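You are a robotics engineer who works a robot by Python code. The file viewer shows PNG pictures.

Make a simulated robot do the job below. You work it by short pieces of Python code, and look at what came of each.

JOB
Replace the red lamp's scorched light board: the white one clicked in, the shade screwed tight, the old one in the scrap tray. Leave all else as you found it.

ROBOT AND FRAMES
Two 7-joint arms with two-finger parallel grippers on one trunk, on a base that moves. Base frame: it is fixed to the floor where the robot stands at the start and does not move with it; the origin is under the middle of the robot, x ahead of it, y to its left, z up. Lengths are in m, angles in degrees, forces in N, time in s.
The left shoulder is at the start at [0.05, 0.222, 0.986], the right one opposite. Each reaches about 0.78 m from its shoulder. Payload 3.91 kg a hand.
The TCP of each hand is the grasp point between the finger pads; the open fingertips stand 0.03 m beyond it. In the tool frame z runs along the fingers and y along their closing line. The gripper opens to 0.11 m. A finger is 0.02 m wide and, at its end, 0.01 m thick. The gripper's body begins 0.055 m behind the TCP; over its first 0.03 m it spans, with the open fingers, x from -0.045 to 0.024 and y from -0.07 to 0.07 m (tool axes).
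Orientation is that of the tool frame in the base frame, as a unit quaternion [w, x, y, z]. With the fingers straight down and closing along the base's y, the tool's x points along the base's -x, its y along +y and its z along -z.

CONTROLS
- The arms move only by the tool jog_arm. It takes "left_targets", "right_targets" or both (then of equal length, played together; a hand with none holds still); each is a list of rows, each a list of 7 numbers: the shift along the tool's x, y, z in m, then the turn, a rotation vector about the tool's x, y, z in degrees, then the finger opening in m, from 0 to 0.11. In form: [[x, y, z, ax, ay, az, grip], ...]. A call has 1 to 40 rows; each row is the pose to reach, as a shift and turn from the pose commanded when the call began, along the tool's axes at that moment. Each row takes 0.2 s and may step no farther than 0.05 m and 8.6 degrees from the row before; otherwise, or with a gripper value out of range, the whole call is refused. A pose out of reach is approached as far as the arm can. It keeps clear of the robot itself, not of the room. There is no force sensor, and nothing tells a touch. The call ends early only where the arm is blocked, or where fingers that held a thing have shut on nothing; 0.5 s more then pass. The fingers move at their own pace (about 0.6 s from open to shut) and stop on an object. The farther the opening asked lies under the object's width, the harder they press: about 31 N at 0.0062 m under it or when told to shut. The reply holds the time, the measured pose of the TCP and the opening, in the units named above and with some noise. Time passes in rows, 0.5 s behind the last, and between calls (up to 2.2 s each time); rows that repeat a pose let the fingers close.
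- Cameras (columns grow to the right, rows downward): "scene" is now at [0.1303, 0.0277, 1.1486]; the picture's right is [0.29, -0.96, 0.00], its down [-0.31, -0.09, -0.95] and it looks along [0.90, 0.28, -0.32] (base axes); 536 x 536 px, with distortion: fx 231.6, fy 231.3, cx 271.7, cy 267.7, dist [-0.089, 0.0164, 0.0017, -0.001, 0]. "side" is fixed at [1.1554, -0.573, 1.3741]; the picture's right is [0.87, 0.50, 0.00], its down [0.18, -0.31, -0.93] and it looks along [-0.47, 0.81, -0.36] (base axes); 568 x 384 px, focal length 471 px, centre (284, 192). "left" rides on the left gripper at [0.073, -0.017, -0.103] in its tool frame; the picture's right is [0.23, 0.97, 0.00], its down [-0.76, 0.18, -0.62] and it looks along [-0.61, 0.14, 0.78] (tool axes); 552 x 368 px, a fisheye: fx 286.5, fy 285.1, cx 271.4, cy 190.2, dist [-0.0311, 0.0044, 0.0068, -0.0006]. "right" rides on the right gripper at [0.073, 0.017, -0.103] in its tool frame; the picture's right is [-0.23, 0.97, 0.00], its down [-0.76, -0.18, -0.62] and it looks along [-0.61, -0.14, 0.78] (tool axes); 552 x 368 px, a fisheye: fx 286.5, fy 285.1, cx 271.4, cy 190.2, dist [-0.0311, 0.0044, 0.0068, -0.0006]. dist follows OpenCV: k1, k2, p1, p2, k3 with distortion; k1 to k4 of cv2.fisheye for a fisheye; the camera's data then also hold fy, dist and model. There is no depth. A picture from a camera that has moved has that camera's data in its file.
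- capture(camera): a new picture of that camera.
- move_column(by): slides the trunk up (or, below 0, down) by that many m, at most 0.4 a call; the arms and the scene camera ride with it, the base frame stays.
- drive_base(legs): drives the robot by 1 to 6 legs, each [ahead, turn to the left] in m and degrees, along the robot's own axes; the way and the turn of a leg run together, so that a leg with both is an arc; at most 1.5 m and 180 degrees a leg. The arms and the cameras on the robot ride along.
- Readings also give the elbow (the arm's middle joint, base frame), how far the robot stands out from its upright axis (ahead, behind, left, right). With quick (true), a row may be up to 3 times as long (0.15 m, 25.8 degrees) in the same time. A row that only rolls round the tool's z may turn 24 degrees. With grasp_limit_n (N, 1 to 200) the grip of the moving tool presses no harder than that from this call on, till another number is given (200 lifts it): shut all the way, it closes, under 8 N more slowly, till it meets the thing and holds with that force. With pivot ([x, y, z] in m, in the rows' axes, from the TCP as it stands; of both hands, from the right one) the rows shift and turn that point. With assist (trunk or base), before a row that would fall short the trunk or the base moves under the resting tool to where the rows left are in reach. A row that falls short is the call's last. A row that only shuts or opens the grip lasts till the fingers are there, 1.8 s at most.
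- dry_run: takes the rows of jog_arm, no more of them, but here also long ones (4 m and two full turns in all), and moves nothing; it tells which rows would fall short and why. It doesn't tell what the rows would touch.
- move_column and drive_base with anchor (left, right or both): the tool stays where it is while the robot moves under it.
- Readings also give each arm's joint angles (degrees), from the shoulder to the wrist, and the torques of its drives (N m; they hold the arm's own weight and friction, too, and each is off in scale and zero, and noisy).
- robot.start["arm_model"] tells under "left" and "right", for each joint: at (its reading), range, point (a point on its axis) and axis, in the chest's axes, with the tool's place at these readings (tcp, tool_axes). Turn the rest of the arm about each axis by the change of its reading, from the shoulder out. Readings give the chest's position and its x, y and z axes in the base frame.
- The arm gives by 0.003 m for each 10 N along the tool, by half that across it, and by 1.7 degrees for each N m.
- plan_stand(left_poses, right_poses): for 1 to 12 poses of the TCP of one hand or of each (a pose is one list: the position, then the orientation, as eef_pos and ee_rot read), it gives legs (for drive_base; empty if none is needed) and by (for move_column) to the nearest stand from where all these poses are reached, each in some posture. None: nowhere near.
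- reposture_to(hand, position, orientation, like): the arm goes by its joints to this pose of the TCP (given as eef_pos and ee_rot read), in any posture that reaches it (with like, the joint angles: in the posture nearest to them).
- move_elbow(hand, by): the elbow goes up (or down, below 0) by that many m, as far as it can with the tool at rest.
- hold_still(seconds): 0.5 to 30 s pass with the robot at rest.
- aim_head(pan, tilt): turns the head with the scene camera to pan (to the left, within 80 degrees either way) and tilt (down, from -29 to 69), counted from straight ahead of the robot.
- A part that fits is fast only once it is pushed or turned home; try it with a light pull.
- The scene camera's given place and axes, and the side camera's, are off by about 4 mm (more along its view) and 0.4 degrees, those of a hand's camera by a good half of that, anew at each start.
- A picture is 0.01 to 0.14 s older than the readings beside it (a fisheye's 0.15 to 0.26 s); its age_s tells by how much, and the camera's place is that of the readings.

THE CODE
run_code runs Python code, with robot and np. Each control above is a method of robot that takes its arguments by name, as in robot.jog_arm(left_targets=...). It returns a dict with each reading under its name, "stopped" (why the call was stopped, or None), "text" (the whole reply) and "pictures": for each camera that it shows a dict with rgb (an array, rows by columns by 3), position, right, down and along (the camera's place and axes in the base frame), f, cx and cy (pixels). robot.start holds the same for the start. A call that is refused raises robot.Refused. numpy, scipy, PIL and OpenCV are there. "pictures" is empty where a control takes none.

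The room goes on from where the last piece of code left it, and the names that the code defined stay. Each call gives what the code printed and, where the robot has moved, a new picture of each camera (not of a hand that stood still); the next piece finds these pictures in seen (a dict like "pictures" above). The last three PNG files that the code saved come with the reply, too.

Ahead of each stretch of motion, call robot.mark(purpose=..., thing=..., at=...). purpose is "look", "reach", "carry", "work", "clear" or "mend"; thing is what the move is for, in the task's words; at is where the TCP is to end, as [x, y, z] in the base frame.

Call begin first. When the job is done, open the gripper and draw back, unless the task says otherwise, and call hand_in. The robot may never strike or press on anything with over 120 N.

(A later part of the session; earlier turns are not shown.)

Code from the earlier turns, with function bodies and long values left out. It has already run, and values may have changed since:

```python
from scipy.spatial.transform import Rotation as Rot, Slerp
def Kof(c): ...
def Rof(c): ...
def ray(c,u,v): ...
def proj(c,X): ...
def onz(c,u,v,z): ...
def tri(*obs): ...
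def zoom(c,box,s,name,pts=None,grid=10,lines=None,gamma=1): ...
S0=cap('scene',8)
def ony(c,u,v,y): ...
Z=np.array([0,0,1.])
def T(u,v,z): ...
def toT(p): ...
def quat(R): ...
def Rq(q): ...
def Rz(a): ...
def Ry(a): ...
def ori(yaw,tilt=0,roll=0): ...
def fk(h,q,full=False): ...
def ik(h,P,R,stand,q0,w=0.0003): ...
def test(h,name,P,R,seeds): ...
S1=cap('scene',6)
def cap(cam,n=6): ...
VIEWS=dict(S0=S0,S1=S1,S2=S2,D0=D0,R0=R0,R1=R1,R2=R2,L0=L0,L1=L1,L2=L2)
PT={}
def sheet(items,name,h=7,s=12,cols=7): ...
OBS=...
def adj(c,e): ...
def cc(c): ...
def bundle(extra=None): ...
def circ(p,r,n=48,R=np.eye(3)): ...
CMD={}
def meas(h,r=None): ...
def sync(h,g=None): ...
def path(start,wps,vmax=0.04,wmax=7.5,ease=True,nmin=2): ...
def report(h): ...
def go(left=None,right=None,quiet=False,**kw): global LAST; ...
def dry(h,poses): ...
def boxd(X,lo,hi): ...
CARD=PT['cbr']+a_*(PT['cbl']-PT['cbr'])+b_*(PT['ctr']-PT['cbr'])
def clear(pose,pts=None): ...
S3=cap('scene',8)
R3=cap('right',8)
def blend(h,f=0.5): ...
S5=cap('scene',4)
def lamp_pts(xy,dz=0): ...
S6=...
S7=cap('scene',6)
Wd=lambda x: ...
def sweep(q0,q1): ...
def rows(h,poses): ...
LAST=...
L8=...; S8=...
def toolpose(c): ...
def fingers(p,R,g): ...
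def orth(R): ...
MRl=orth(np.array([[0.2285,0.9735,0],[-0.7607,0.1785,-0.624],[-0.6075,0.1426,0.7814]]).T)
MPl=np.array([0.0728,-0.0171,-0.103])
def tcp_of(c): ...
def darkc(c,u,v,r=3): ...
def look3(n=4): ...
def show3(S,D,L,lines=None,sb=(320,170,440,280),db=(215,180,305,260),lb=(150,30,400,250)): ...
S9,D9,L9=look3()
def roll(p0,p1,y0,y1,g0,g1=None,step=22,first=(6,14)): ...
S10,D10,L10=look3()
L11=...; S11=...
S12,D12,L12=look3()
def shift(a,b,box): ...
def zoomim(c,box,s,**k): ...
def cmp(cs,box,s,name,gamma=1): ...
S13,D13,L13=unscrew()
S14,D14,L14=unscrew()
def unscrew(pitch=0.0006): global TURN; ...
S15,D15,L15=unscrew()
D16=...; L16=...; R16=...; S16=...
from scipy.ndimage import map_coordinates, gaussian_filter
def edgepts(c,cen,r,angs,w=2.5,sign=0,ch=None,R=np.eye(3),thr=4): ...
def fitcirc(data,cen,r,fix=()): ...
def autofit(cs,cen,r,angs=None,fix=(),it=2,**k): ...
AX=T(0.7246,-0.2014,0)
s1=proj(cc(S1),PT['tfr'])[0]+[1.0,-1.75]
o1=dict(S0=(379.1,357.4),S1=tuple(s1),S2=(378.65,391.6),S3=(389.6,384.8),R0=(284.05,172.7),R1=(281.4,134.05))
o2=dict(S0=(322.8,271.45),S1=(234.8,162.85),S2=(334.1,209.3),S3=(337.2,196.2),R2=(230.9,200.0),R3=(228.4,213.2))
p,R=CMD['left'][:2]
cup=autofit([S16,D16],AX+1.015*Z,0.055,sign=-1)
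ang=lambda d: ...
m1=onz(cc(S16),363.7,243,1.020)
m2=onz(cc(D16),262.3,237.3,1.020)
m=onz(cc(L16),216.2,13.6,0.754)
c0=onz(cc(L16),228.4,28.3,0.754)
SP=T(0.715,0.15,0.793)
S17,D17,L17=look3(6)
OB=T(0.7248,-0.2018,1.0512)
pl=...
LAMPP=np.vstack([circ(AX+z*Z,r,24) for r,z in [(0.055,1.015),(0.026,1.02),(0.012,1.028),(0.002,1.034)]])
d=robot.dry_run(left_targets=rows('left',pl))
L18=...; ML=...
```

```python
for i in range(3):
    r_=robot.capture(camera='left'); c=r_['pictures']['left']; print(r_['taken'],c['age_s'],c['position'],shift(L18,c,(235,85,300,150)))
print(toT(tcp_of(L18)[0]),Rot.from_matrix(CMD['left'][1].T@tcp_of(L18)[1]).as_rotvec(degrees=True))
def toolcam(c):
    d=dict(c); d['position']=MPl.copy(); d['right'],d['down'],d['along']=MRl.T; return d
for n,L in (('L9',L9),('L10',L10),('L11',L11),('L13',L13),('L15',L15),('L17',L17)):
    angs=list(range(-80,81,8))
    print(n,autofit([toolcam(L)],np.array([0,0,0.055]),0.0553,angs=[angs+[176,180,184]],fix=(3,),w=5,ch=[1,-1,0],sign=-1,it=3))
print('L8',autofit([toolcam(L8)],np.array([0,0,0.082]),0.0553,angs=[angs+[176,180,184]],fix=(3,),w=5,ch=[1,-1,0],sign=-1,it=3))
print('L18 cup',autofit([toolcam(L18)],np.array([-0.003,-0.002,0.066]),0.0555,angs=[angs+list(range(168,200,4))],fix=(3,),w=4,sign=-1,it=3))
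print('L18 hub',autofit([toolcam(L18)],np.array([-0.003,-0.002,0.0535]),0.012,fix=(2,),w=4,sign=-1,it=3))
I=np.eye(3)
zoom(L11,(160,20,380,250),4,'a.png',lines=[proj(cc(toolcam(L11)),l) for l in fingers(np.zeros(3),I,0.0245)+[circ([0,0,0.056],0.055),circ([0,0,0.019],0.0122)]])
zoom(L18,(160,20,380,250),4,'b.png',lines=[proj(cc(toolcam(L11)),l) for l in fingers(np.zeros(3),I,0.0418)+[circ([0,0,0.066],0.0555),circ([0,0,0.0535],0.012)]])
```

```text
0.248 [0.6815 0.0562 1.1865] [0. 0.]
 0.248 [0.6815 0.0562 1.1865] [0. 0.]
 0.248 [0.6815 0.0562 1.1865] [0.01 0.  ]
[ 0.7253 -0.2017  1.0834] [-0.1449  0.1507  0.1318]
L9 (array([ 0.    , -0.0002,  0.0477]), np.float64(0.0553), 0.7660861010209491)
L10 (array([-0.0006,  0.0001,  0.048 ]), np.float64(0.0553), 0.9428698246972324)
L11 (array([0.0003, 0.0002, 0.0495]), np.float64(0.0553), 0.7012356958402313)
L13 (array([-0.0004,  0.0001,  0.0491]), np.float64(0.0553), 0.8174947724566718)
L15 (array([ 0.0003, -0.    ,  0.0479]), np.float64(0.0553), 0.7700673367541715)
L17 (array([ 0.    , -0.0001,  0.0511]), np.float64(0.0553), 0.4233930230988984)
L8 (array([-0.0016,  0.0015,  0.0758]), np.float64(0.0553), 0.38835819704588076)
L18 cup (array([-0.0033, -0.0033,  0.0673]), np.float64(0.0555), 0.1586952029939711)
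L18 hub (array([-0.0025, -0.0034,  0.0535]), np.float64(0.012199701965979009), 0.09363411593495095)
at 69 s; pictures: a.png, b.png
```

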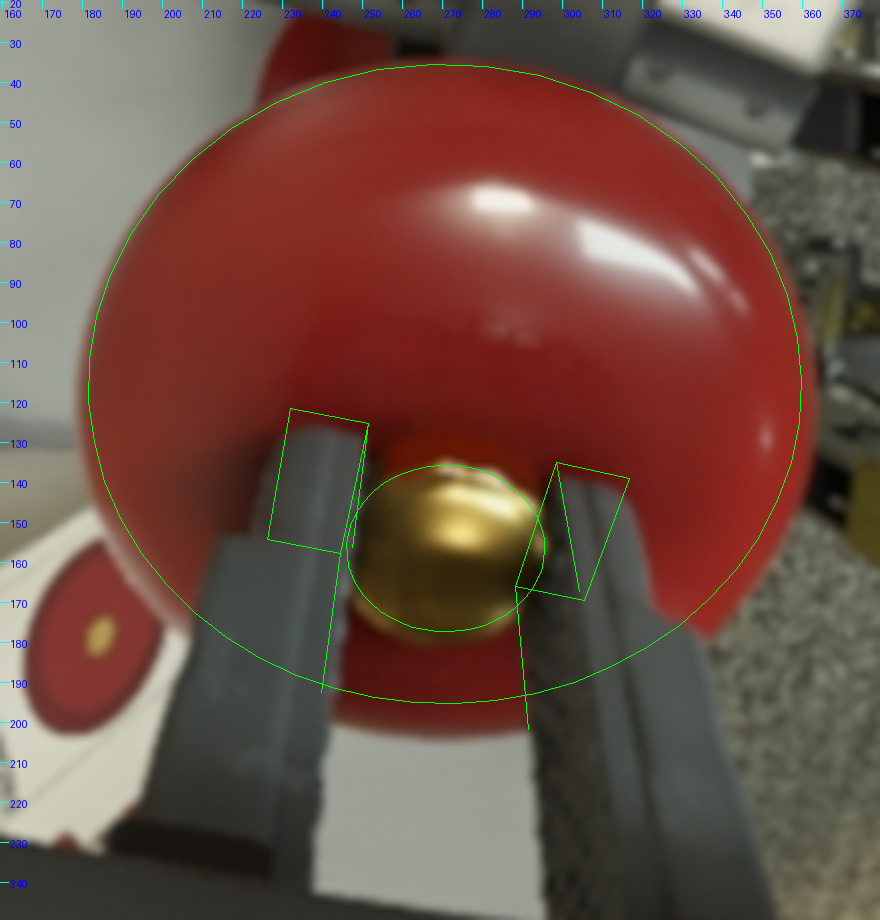

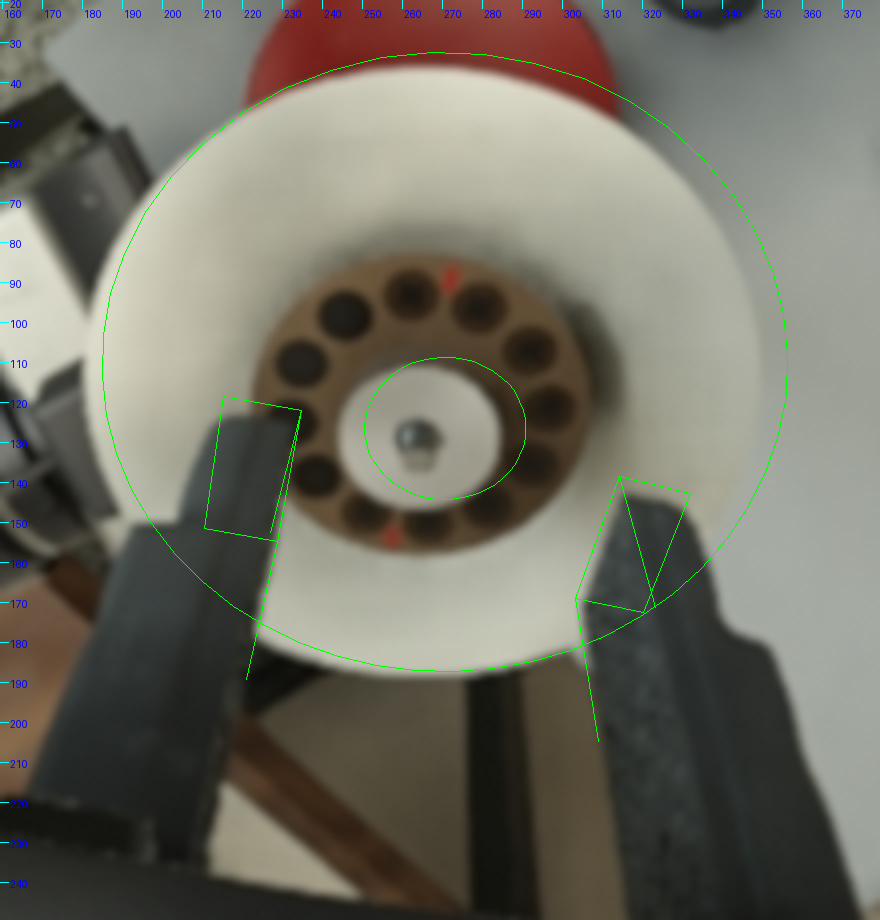

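```python
def settle():
    global LAST
    LAST=robot.hold_still(seconds=0.5)
settle(); report('left')
S19,D19,L19=look3(8)
A2=angs+list(range(168,200,4))
print('cup',autofit([toolcam(L19)],np.array([-0.001,-0.001,0.066]),0.0555,angs=[A2],fix=(3,),w=4,sign=-1,it=3))
print('hub',autofit([toolcam(L19)],np.array([-0.001,-0.001,0.0535]),0.012,fix=(2,),w=4,sign=-1,it=3))
print(toT(tcp_of(L19)[0]))
show3(S19,D19,L19,ML+fingers(*CMD['left']))
```

```text
left T [ 0.726  -0.2013  1.0816] err mm [1.2 0.5 0.4] rot err [-0.22  0.06  0.05] grip 0.0418 
   q [120.6, -14.1, -90.4, 70.9, 120.5, -92.3, 30.0] tau [11.5, 4.45, 3.96, -3.24, 0.11, -0.07, 0.0] elbow [0.66 0.08 1.25]
cup (array([-0.0006, -0.0012,  0.0657]), np.float64(0.0555), 0.12262665630560037)
hub (array([-0.0005, -0.0011,  0.0535]), np.float64(0.012308990863241512), 0.0994551341007331)
[ 0.7253 -0.2015  1.0832]
at 69 s; pictures: scene, side, a.png, b.png, c.png
```

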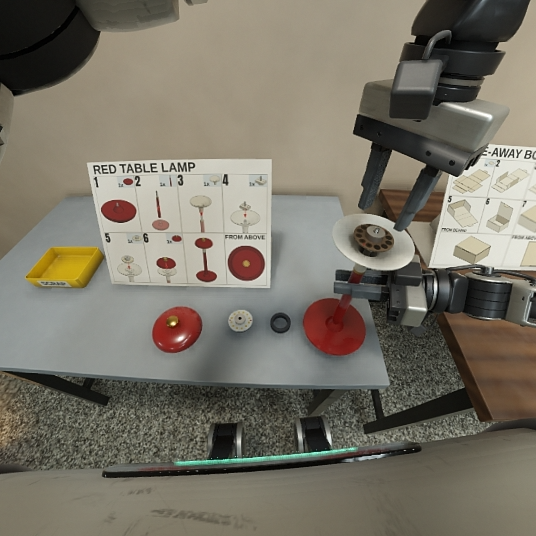

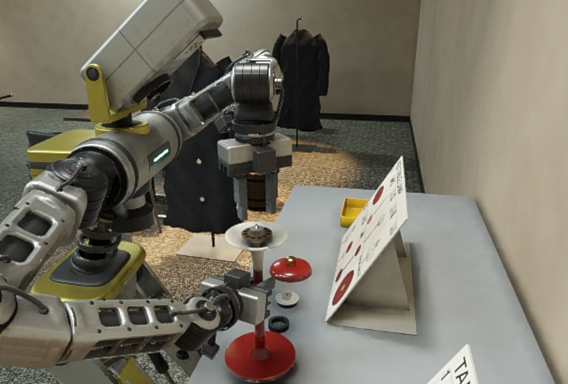

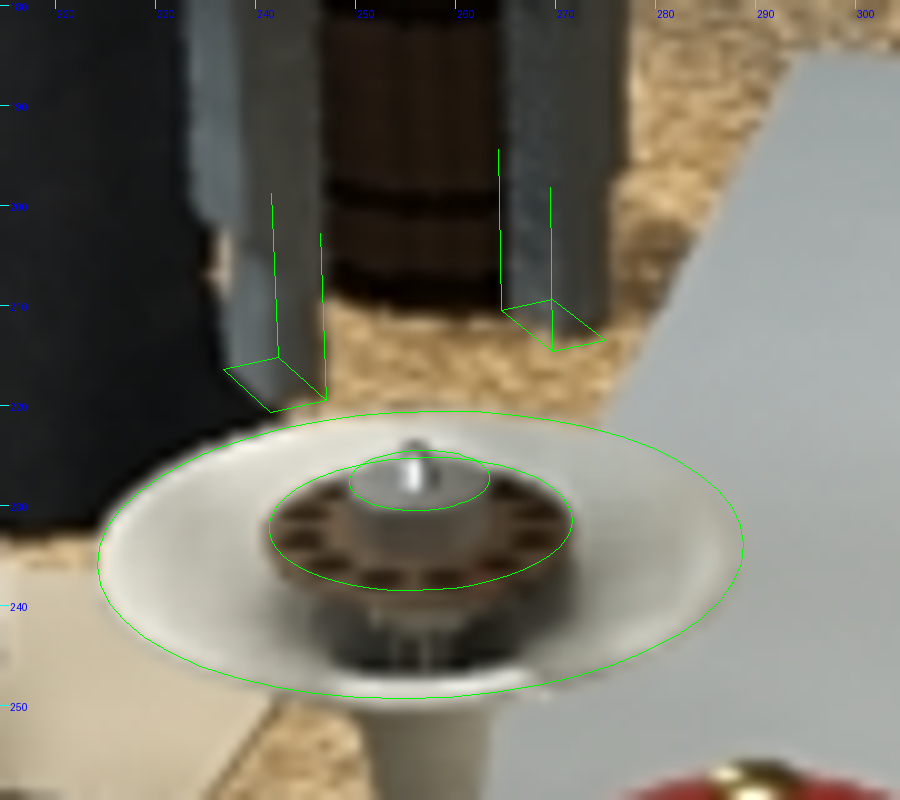

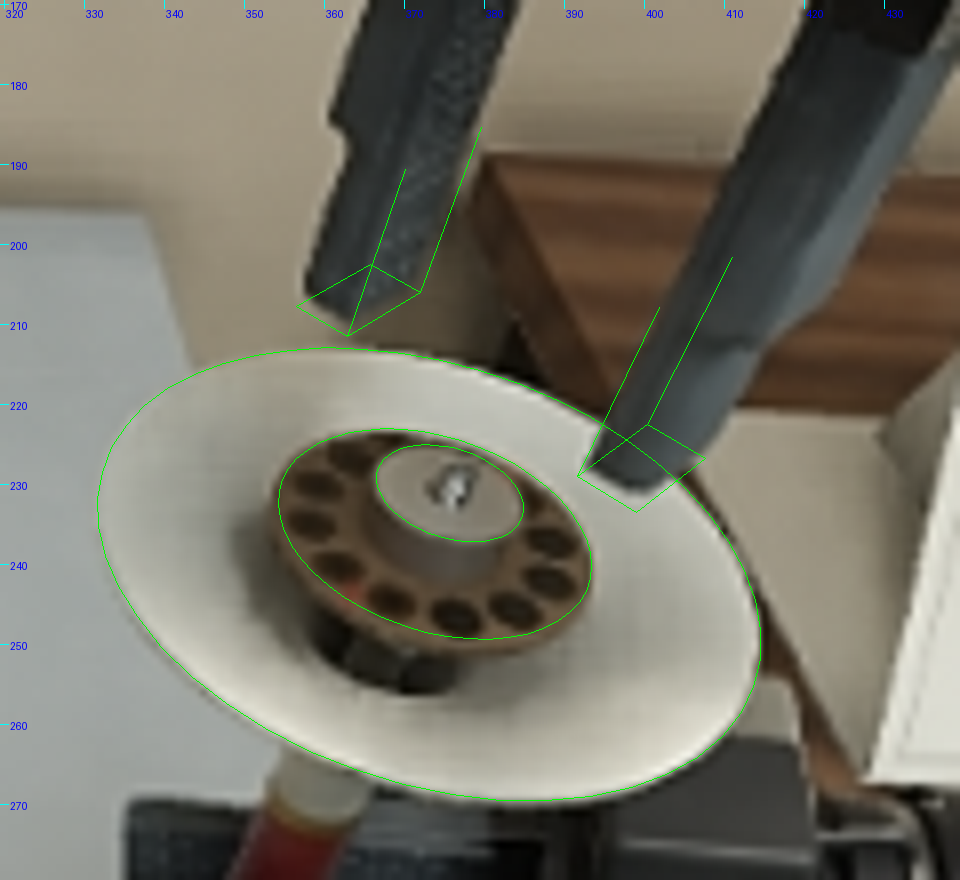

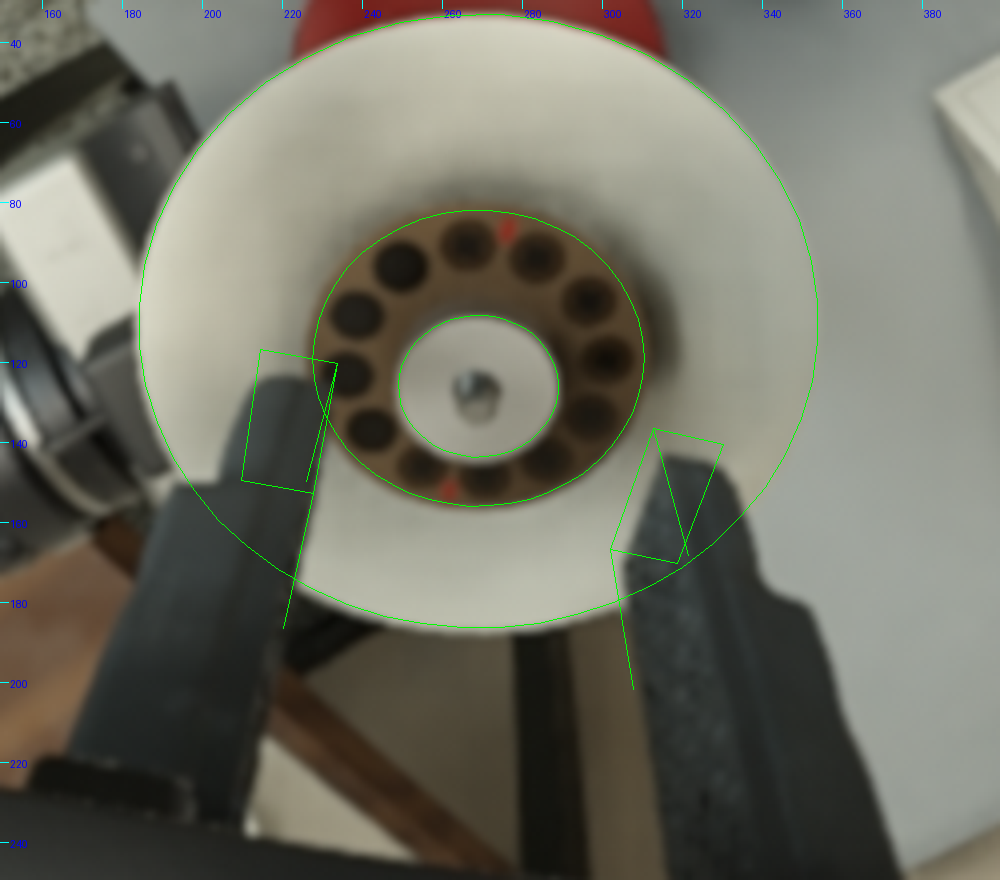

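```python
R_=ori(-32); OB=CMD['left'][0]+R_@np.array([-0.0005,-0.0011,0]); OB[2]=1.0492; print(toT(OB))
go(left=path(CMD['left'],[(OB,R_,0.034)],vmax=0.015)+[(OB,R_,0.0)]); report('right')
S20,D20,L20=look3(8)
print('cup',autofit([toolcam(L20)],np.array([0,0,0.034]),0.0555,angs=[angs+[176,180,184]],fix=(3,),w=4,sign=-1,it=3))
show3(S20,D20,L20)
```

```text
[ 0.7243 -0.2029  1.0492]
t 70.7 chest [0.3844, 0.0426, 1.1058]
left T [ 0.7244 -0.2037  1.0488] err mm [ 0.1 -0.8 -0.4] rot err [-0.22  0.06  0.05] grip 0.0228 
   q [117.4, -14.1, -92.4, 74.2, 117.9, -88.8, 31.9] tau [10.64, 2.8, 3.87, -2.84, 0.25, -0.05, -0.01] elbow [0.67 0.08 1.23]
right T [ 0.7247 -0.1995  0.9156] err mm [-0.3  0.5  3.1] rot err [-0.11  0.17 -0.04] grip 0.017 
   q [63.3, 84.7, -98.4, 129.7, 5.6, 21.5, 52.5] tau [3.87, 3.33, 3.53, 2.25, -0.11, 0.04, 0.13] elbow [ 0.52 -0.58  1.08]
cup (array([0.0003, 0.0001, 0.0335]), np.float64(0.0555), 0.1250231560902646)
at 71 s; pictures: scene, left, side, a.png, b.png, c.png
```

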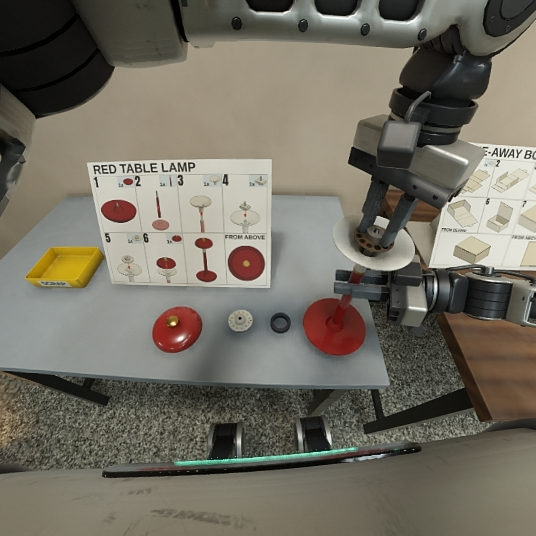

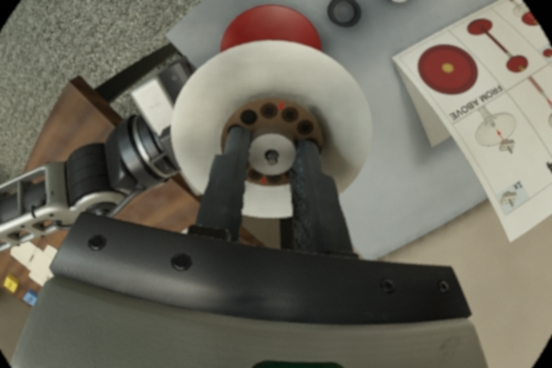

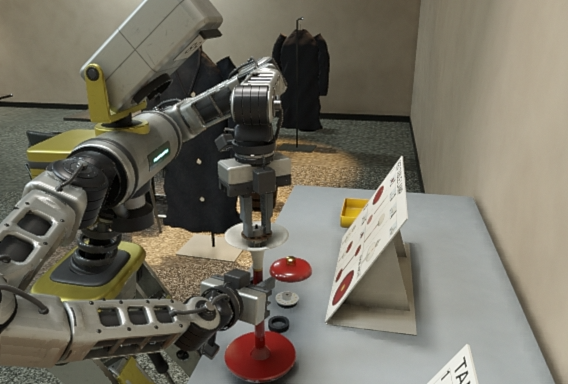

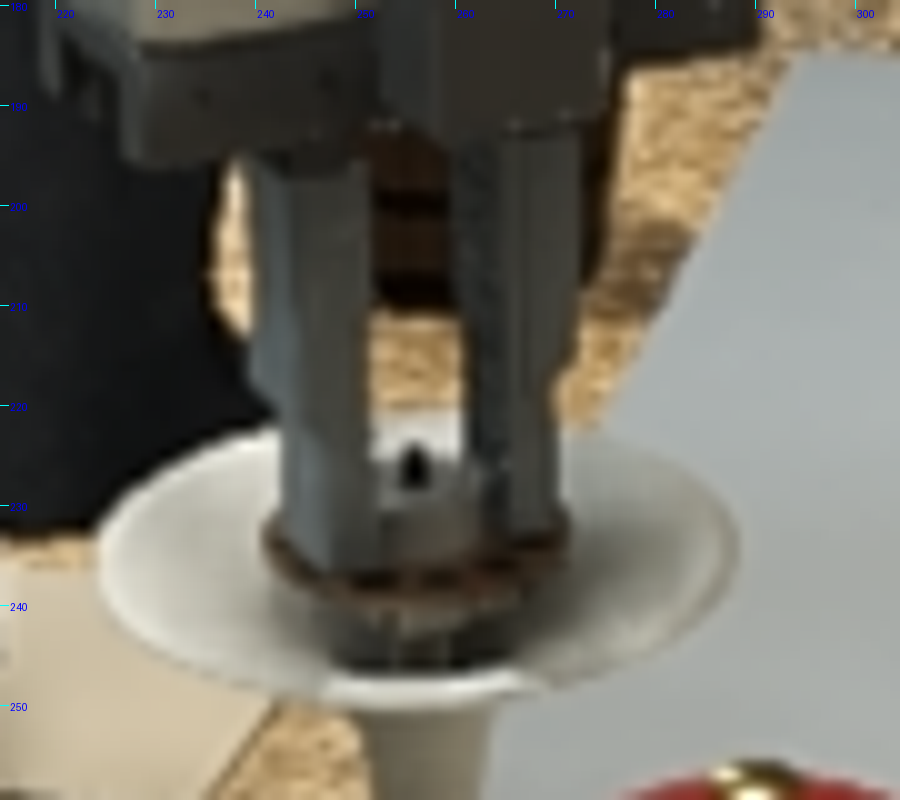

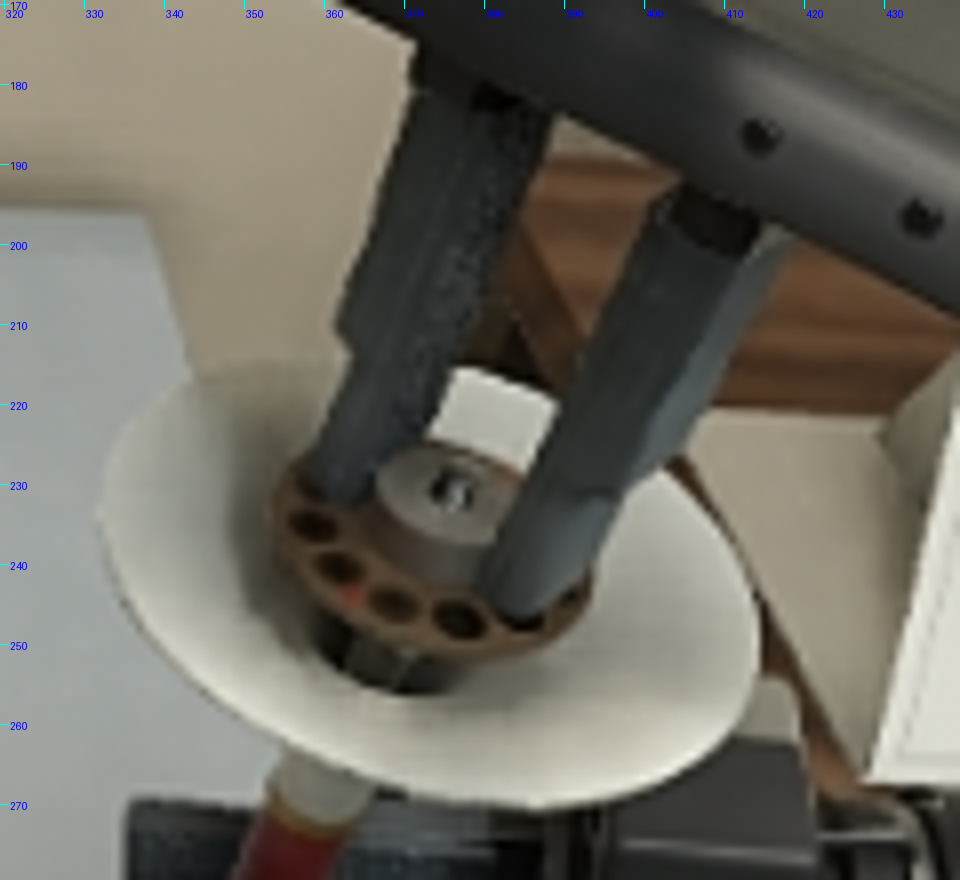

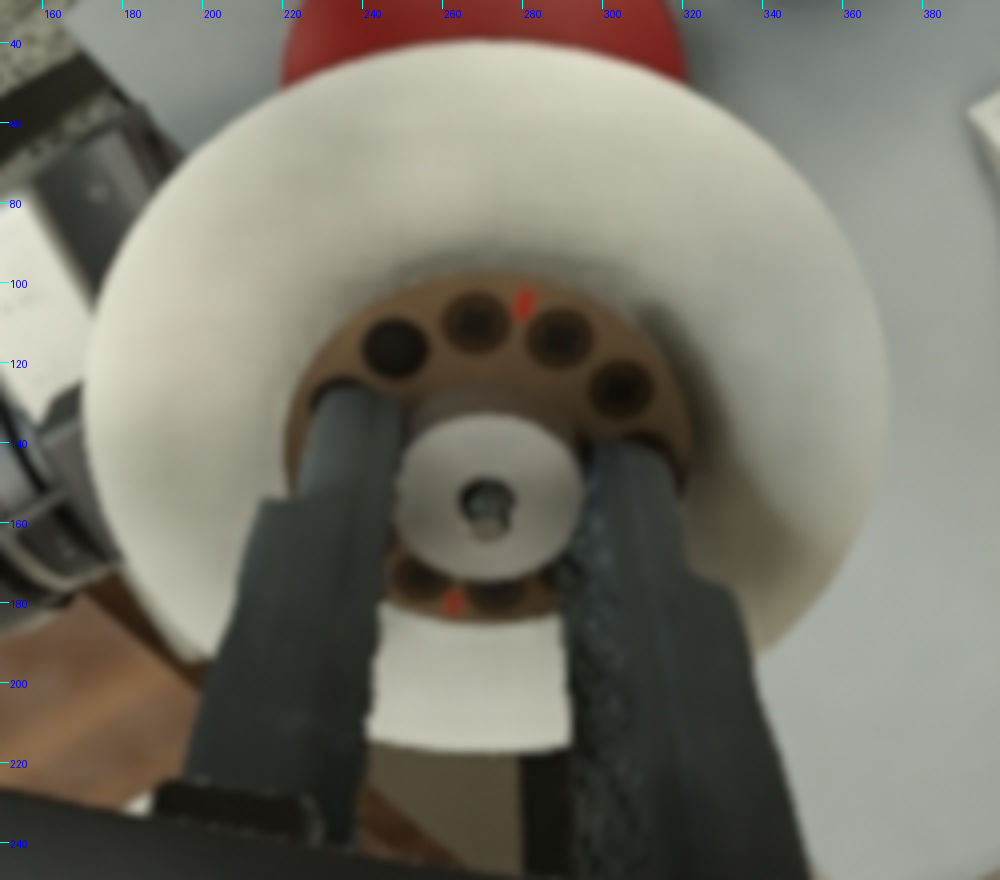

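```python
robot.mark(purpose='work',thing='scorched light board',at=[float(x) for x in OB+0.04*Z])
go(left=[(OB+dz*Z,R_,0.0) for dz in (0.002,0.004,0.006,0.008,0.010)]); report('right')
S21,D21,L21=look3(4); cmp([S20,S21],(320,200,430,285),7,'a.png'); cmp([D20,D21],(215,205,305,275),7,'b.png'); cmp([L20,L21],(200,30,340,230),4,'c.png')
```

```text
t 72.2 chest [0.3845, 0.0426, 1.1057]
left T [ 0.7258 -0.203   1.0589] err mm [ 1.5 -0.1 -0.3] rot err [-0.22  0.06  0.16] grip 0.0228 
   q [118.2, -14.3, -91.4, 73.0, 118.4, -90.2, 31.4] tau [11.82, 4.13, 4.26, -3.29, 0.13, -0.15, 0.04] elbow [0.67 0.08 1.24]
right T [ 0.7249 -0.1994  0.9156] err mm [-0.1  0.6  3.1] rot err [ 0.01  0.06 -0.03] grip 0.017 
   q [63.4, 84.7, -98.4, 129.7, 5.4, 21.4, 52.8] tau [3.63, 3.27, 3.33, 2.22, 0.01, 0.17, 0.01] elbow [ 0.52 -0.58  1.08]
at 72 s; pictures: scene, left, side, a.png, b.png, c.png
```

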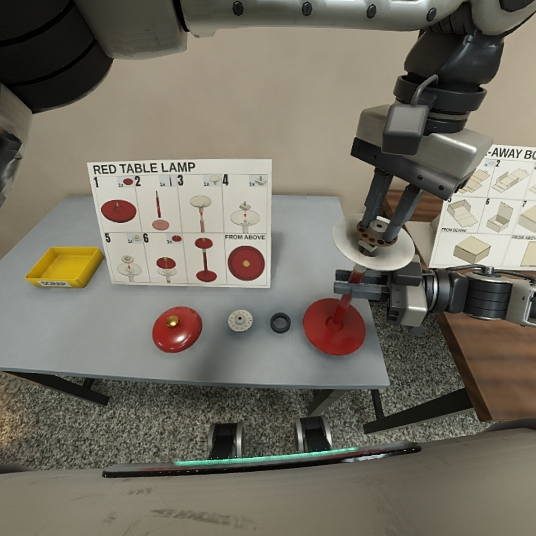

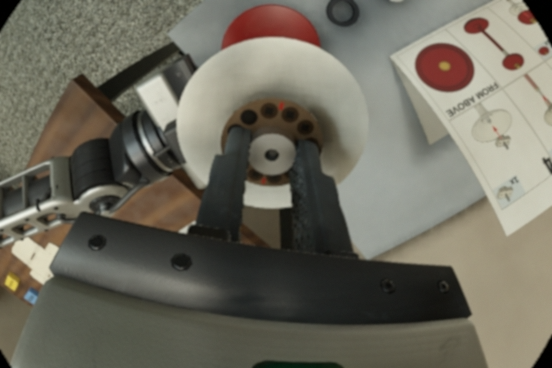

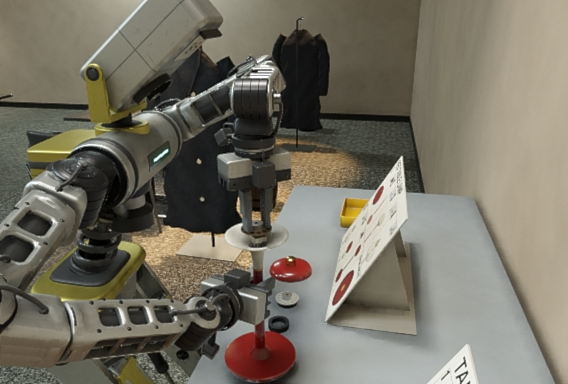

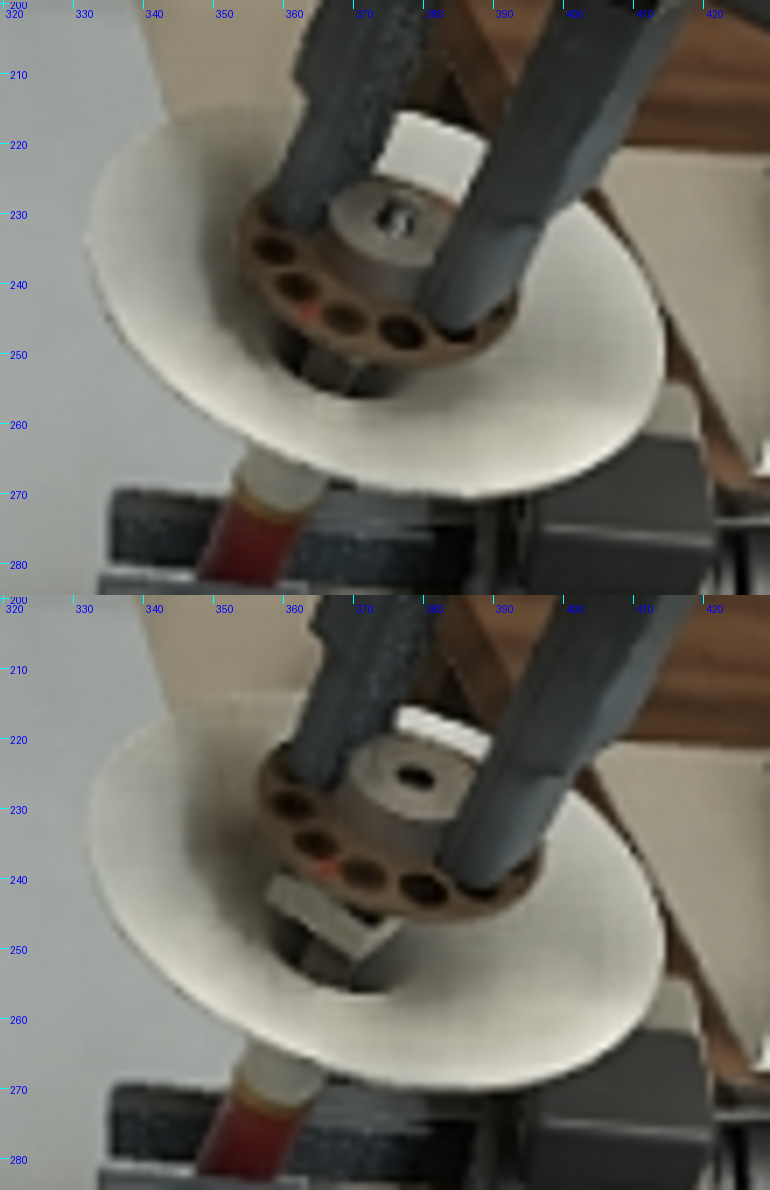

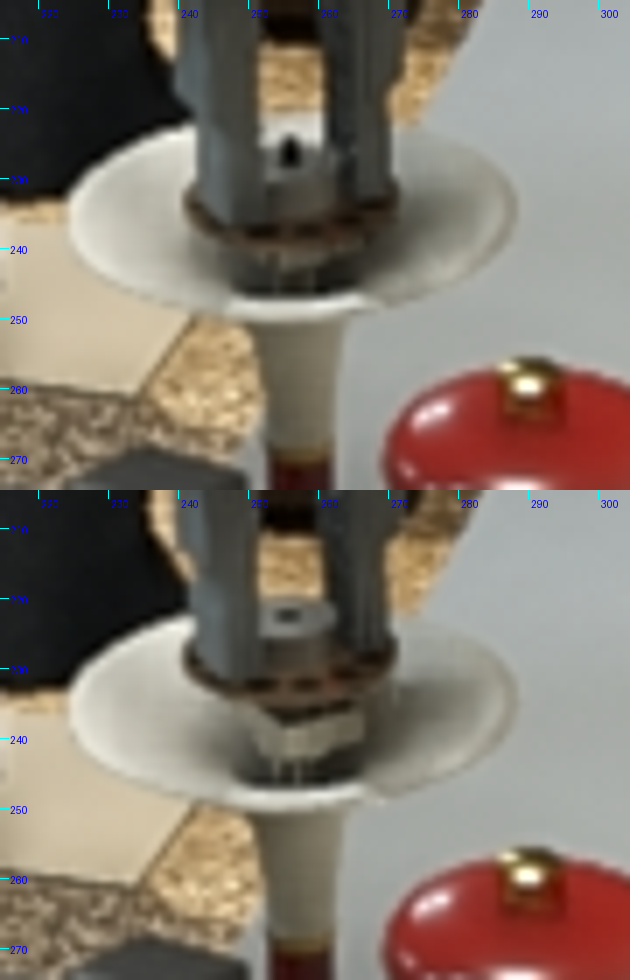

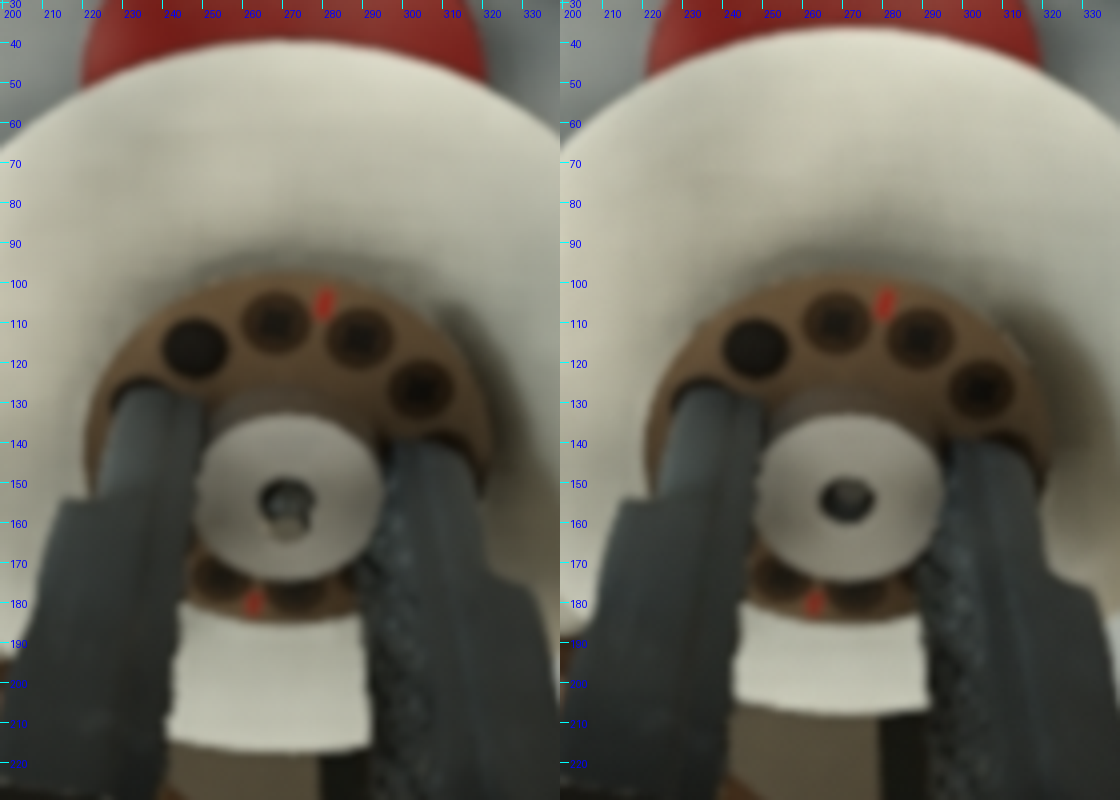

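```python
zoom(S3,(15,235,115,300),8,'a.png'); zoom(R3,(470,40,550,115),8,'b.png'); zoom(S0,(85,280,165,325),8,'c.png')
for u,v in ((49,248),(99,247),(87,280),(25,278)): print(toT(onz(cc(S3),u,v,0.772)))
stand=(0.3845,0.0426,23.4,1.106)
for tilt in (0,8,15):
  for uv in ((0.87,0.51),(0.85,0.50)):
    q,e,a,el=ik('left',T(*uv,0.785),ori(55,tilt,50),stand,[90,55,-110,48,92,-51,0]); print(tilt,uv,q.round(0),round(e,4),toT(el),clear((T(*uv,0.785),ori(55,tilt,50),0.04)))
```

```text
[0.9328 0.6059 0.772 ]
[0.9383 0.442  0.772 ]
[0.8191 0.4115 0.772 ]
[0.8198 0.5997 0.772 ]
0 (0.87, 0.51) [ 76.  36. -98.   8. 105. -74. -47.] 0.008 [0.6365 0.3275 1.0405] 0.0670017653237432
0 (0.85, 0.5) [  78.   44. -103.   25.  106.  -73.  -39.] 0.0001 [0.6091 0.3613 1.0536] 0.05733729940905826
8 (0.87, 0.51) [  78.   46. -104.   30.  104.  -64.  -35.] 0.0 [0.6032 0.3675 1.0569] 0.06075972286841364
8 (0.85, 0.5) [  82.   54. -108.   46.  101.  -61.  -27.] 0.0 [0.5734 0.3934 1.0725] 0.053277294126432485
15 (0.87, 0.51) [  81.   53. -109.   46.   98.  -54.  -25.] 0.0 [0.5758 0.3915 1.0709] 0.05585814563340352
15 (0.85, 0.5) [  84.   59. -112.   57.   94.  -53.  -18.] 0.0 [0.5528 0.4071 1.0816] 0.05012385214560214
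at 72 s; pictures: a.png, b.png, c.png
```

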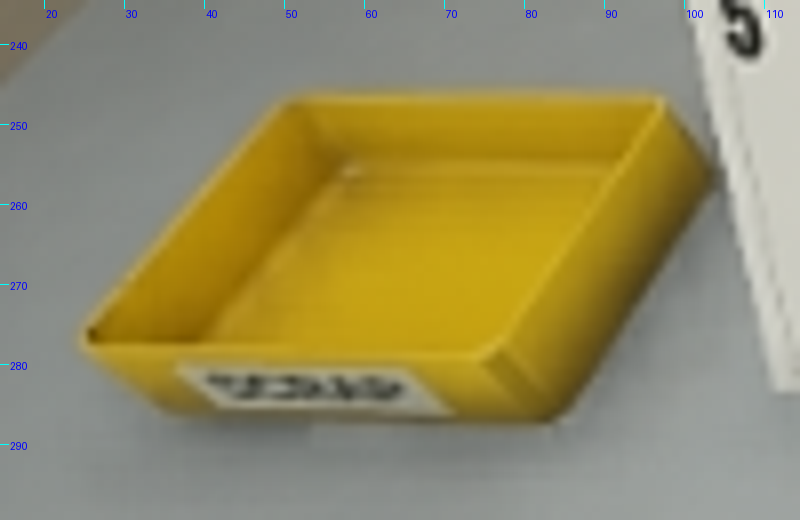

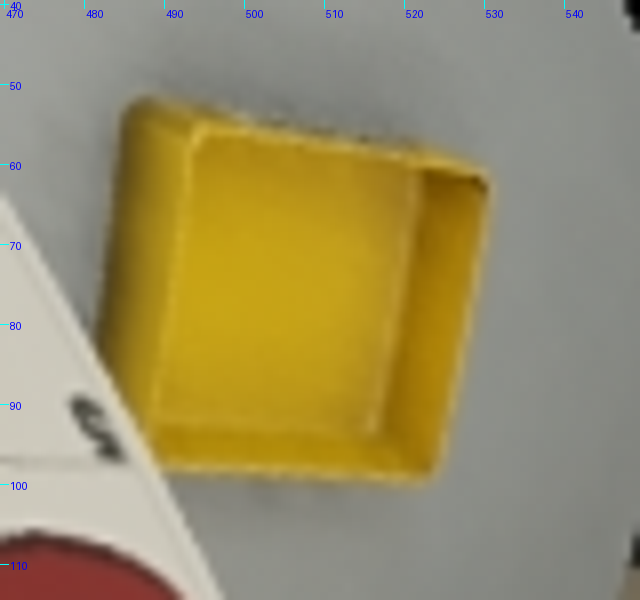

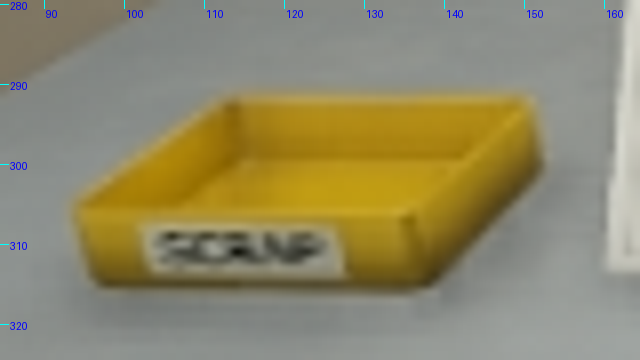

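```python
cor=[tri((cc(S3),*a),(cc(R3),*b),(cc(S0),*c))[0] for a,b,c in [((24,278),(531,61),(93,306)),((50,246.3),(524,100),(113,291.3)),((98,246.3),(488,98),(151,291.3)),((76.5,279),(493.5,55),(135.5,306))]]
print([toT(c) for c in cor]); TC=np.mean(cor,0); print(toT(TC))
TR=T(toT(TC)[0]-0.004,toT(TC)[1]-0.015,0.787); RT=ori(55,10,95)
pl=path(CMD['left'],[(OB+0.026*Z,R_,0),(OB+0.04*Z,R_,0)],vmax=0.012,ease=False)
pl+=path(pl[-1],[(T(0.726,-0.16,1.10),R_,0),(T(0.73,-0.08,1.095),R_,0),(T(0.78,0.25,0.99),ori(55,5,92),0),(TR+T(-0.006,-0.01,0.075),RT,0),(TR+0.008*Z,RT,0)],vmax=0.045)
print([round(float(clear(x)),3) for x in pl]); print([toT(x[0]).round(3) for x in pl[-6:]])
d=robot.dry_run(left_targets=rows('left',pl+[(TR-0.006*Z,RT,0)])); print(d['text'])
if d['text'].startswith('every row') and abs(toT(TC)[0]-0.88)<0.015 and abs(toT(TC)[1]-0.525)<0.02:
    robot.mark(purpose='carry',thing='scorched light board',at=[float(x) for x in TR])
    go(left=pl+[(TR,RT,0)])
    S22,D22,L22=look3(8); R22=cap('right',4)
    zoom(D22,(225,210,290,260),16,'a.png'); zoom(S22,(335,205,415,275),14,'b.png'); zoom(S22,(15,215,115,300),8,'c.png')
```

```text
[array([0.8122, 0.5906, 0.7802]), array([0.93  , 0.5926, 0.7815]), array([0.9312, 0.4371, 0.7811]), array([0.8134, 0.4349, 0.7804])]
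[0.8717 0.5138 0.7808]
[0.251, 0.255, 0.261, 0.256, 0.245, 0.23, 0.222, 0.215, 0.206, 0.195, 0.182, 0.168, 0.155, 0.14, 0.125, 0.11, 0.094, 0.076, 0.072, 0.083, 0.091, 0.087, 0.079, 0.073]
[array([0.83 , 0.41 , 0.929]), array([0.843, 0.446, 0.91 ]), array([0.856, 0.477, 0.883]), array([0.864, 0.493, 0.844]), array([0.867, 0.498, 0.812]), array([0.868, 0.499, 0.795])]
every row is in reach
t 77.6 chest [0.3844, 0.0427, 1.1058]
left T [0.8673 0.4974 0.7859] err mm [-0.4 -1.4 -1.1] rot err [ 0.22 -0.14  0.02] grip 0.0228 
   q [79.6, 50.9, -103.8, 41.3, 98.7, -61.6, -72.8] tau [14.02, 2.05, 3.21, -1.36, -0.07, 0.17, 0.03] elbow [0.58 0.39 1.06]
at 78 s; pictures: scene, left, side, a.png, b.png, c.png
```

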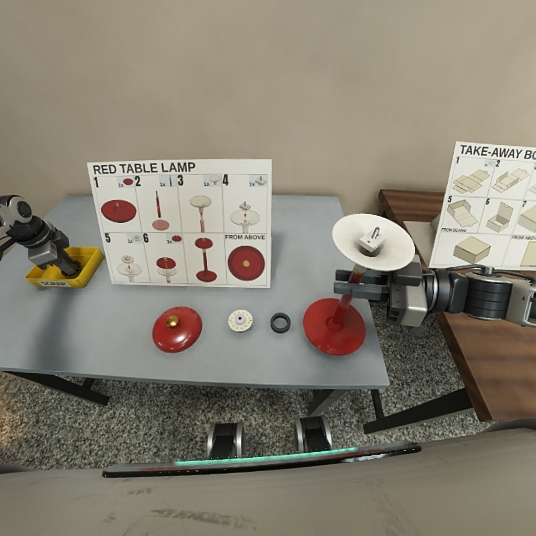

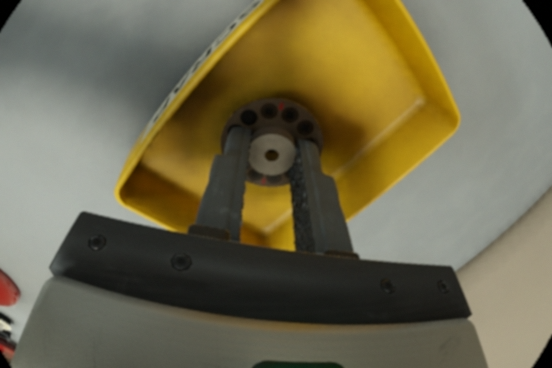

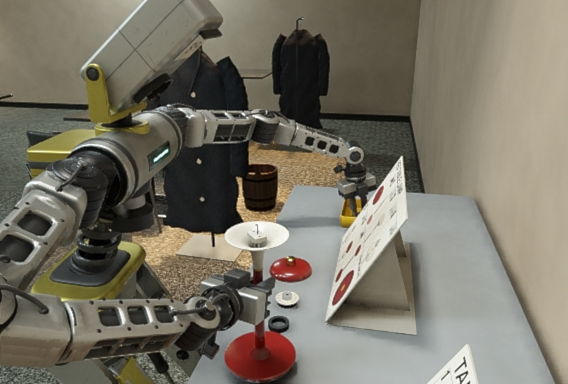

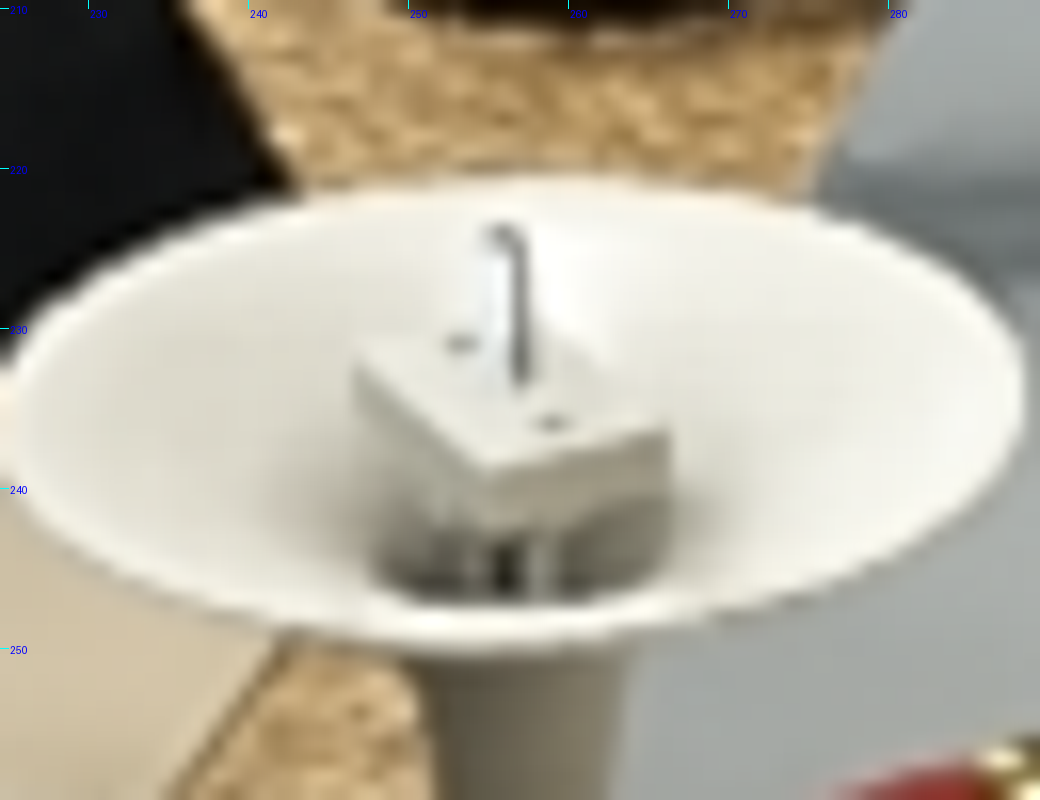

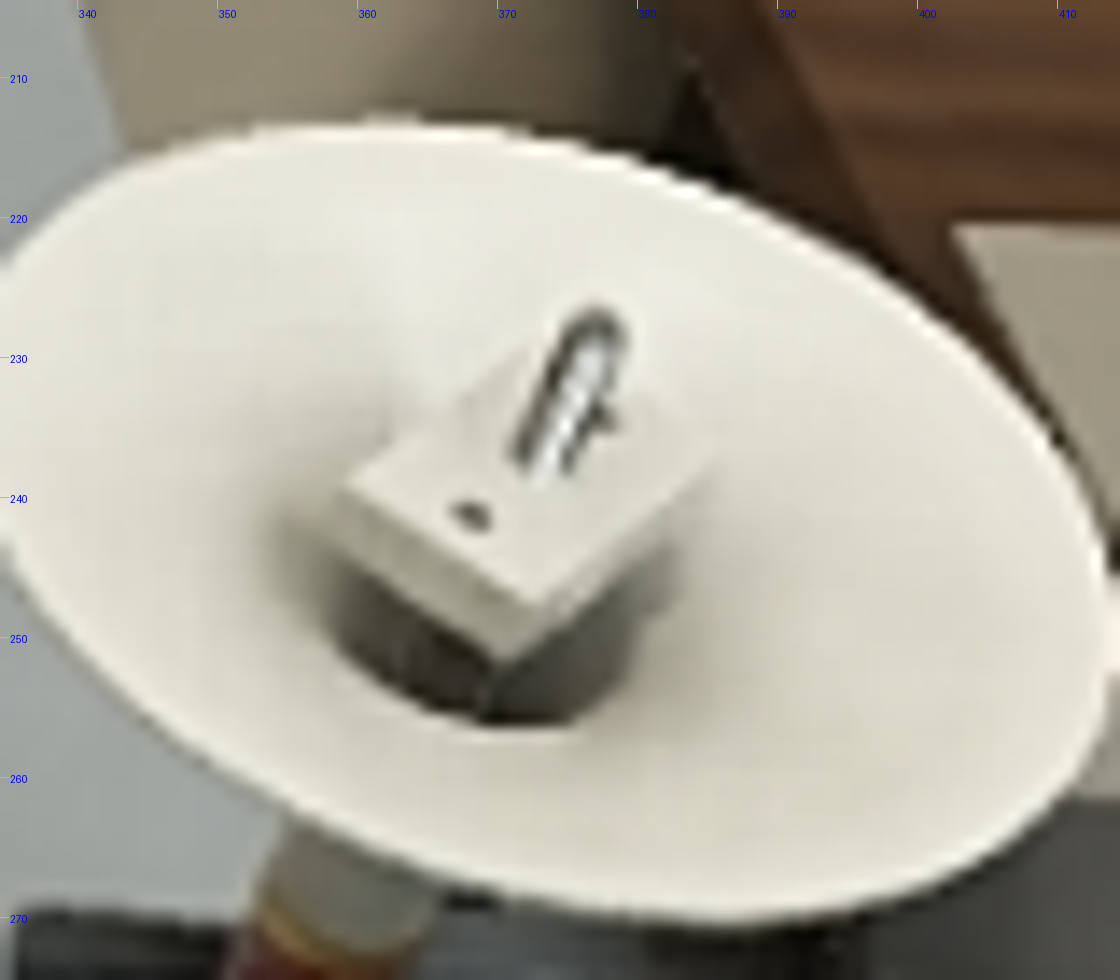

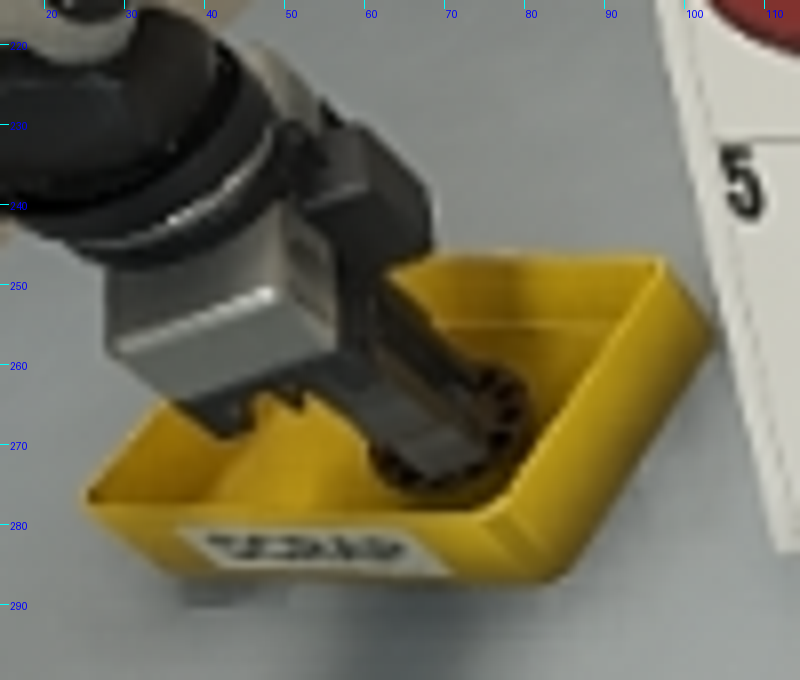

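```python
def blob(c,u,v,ch,r=4):
    g=c['rgb'].astype(float)@np.array(ch,float); g=gaussian_filter(g,0.5); x0,y0=int(round(u)),int(round(v))
    w=g[y0-r:y0+r+1,x0-r:x0+r+1]; j,i=np.unravel_index(w.argmax(),w.shape); x0+=i-r;y0+=j-r
    w=g[y0-r:y0+r+1,x0-r:x0+r+1]; w=np.maximum(w-(np.percentile(w,25)*0.5+w.max()*0.5),0); yy,xx=np.mgrid[-r:r+1,-r:r+1]
    return (x0+(w*xx).sum()/w.sum(),y0+(w*yy).sum()/w.sum())
a=onz(cc(L17),*blob(L17,34,39,[1,-1,0]),0.752); b=onz(cc(L17),*blob(L17,84,66,[1,-1,0]),0.752); YN=ang(a-b); print('new marks',YN,np.linalg.norm(a-b),toT((a+b)/2))
h1=tri((cc(S22),368.1,241.2),(cc(D22),253.3,231.0)); h2=tri((cc(S22),377.3,234.2),(cc(D22),259.1,235.9)); print('holes',ang(h2[0]-h1[0]),np.linalg.norm(h2[0]-h1[0]),h1,h2)
k=cc(toolcam(L20)); a=onz(k,*blob(L20,281,105,[1,-1,0],6),0.032); b=onz(k,*blob(L20,263,180,[1,-1,0],6),0.032); print('old marks in tool',ang(a-b),np.linalg.norm(a-b),(a+b)/2)
NB=T(0.7342,0.0052,0.7827); RN=ori(YN)
pl=path((TR-0.003*Z,RT,0.04),[(TR-0.06*RT[:,2],RT,0.04),(T(0.81,0.40,0.875),ori(55,6,103),0.04),(T(0.745,0.10,0.865),ori(YN+5),0.04),(NB+T(0,0.004,0.045),RN,0.04),(NB+0.03*Z,RN,0.04)],vmax=0.045)
OBST=np.vstack([CARD,circ(T(0.715,0.15,0.78),0.013),circ(T(0.715,0.15,0.76),0.05)]+[np.linspace(cor[i],cor[(i+1)%4],15) for i in range(4)])
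print([round(float(clear(x,OBST)),3) for x in pl])
robot.mark(purpose='clear',thing='scorched light board',at=[float(x) for x in TR-0.06*RT[:,2]])
go(left=[(TR-0.003*Z,RT,0.0),(TR-0.003*Z,RT,0.04)])
L23=cap('left',2); zoom(L23,(150,30,400,250),3,'a.png')
```

```text
new marks -71.84395288811372 0.04634781838649681 [0.7356 0.007  0.752 ]
holes -30.418008194306143 0.022164075551388485 (array([0.7418, 0.0372, 1.0166]), [0.0002, 0.0002]) (array([0.7609, 0.026 , 1.0166]), [0.0002, 0.0002])
old marks in tool -1.7343250295716943 0.047234076694239235 [-0.0006  0.0003  0.032 ]
[0.018, 0.023, 0.045, 0.058, 0.049, 0.044, 0.053, 0.061, 0.069, 0.062, 0.058, 0.057, 0.073, 0.079, 0.079, 0.071]
t 78.3 chest [0.3844, 0.0426, 1.1058]
left T [0.867  0.4988 0.7842] err mm [-0.7 -0.   0.2] rot err [ 0.22 -0.14  0.02] grip 0.0398 
   q [79.1, 50.7, -103.7, 40.9, 98.8, -61.3, -72.9] tau [14.45, 1.92, 3.06, -1.65, -0.04, 0.08, 0.01] elbow [0.59 0.38 1.06]
at 78 s; pictures: scene, left, side, a.png
```

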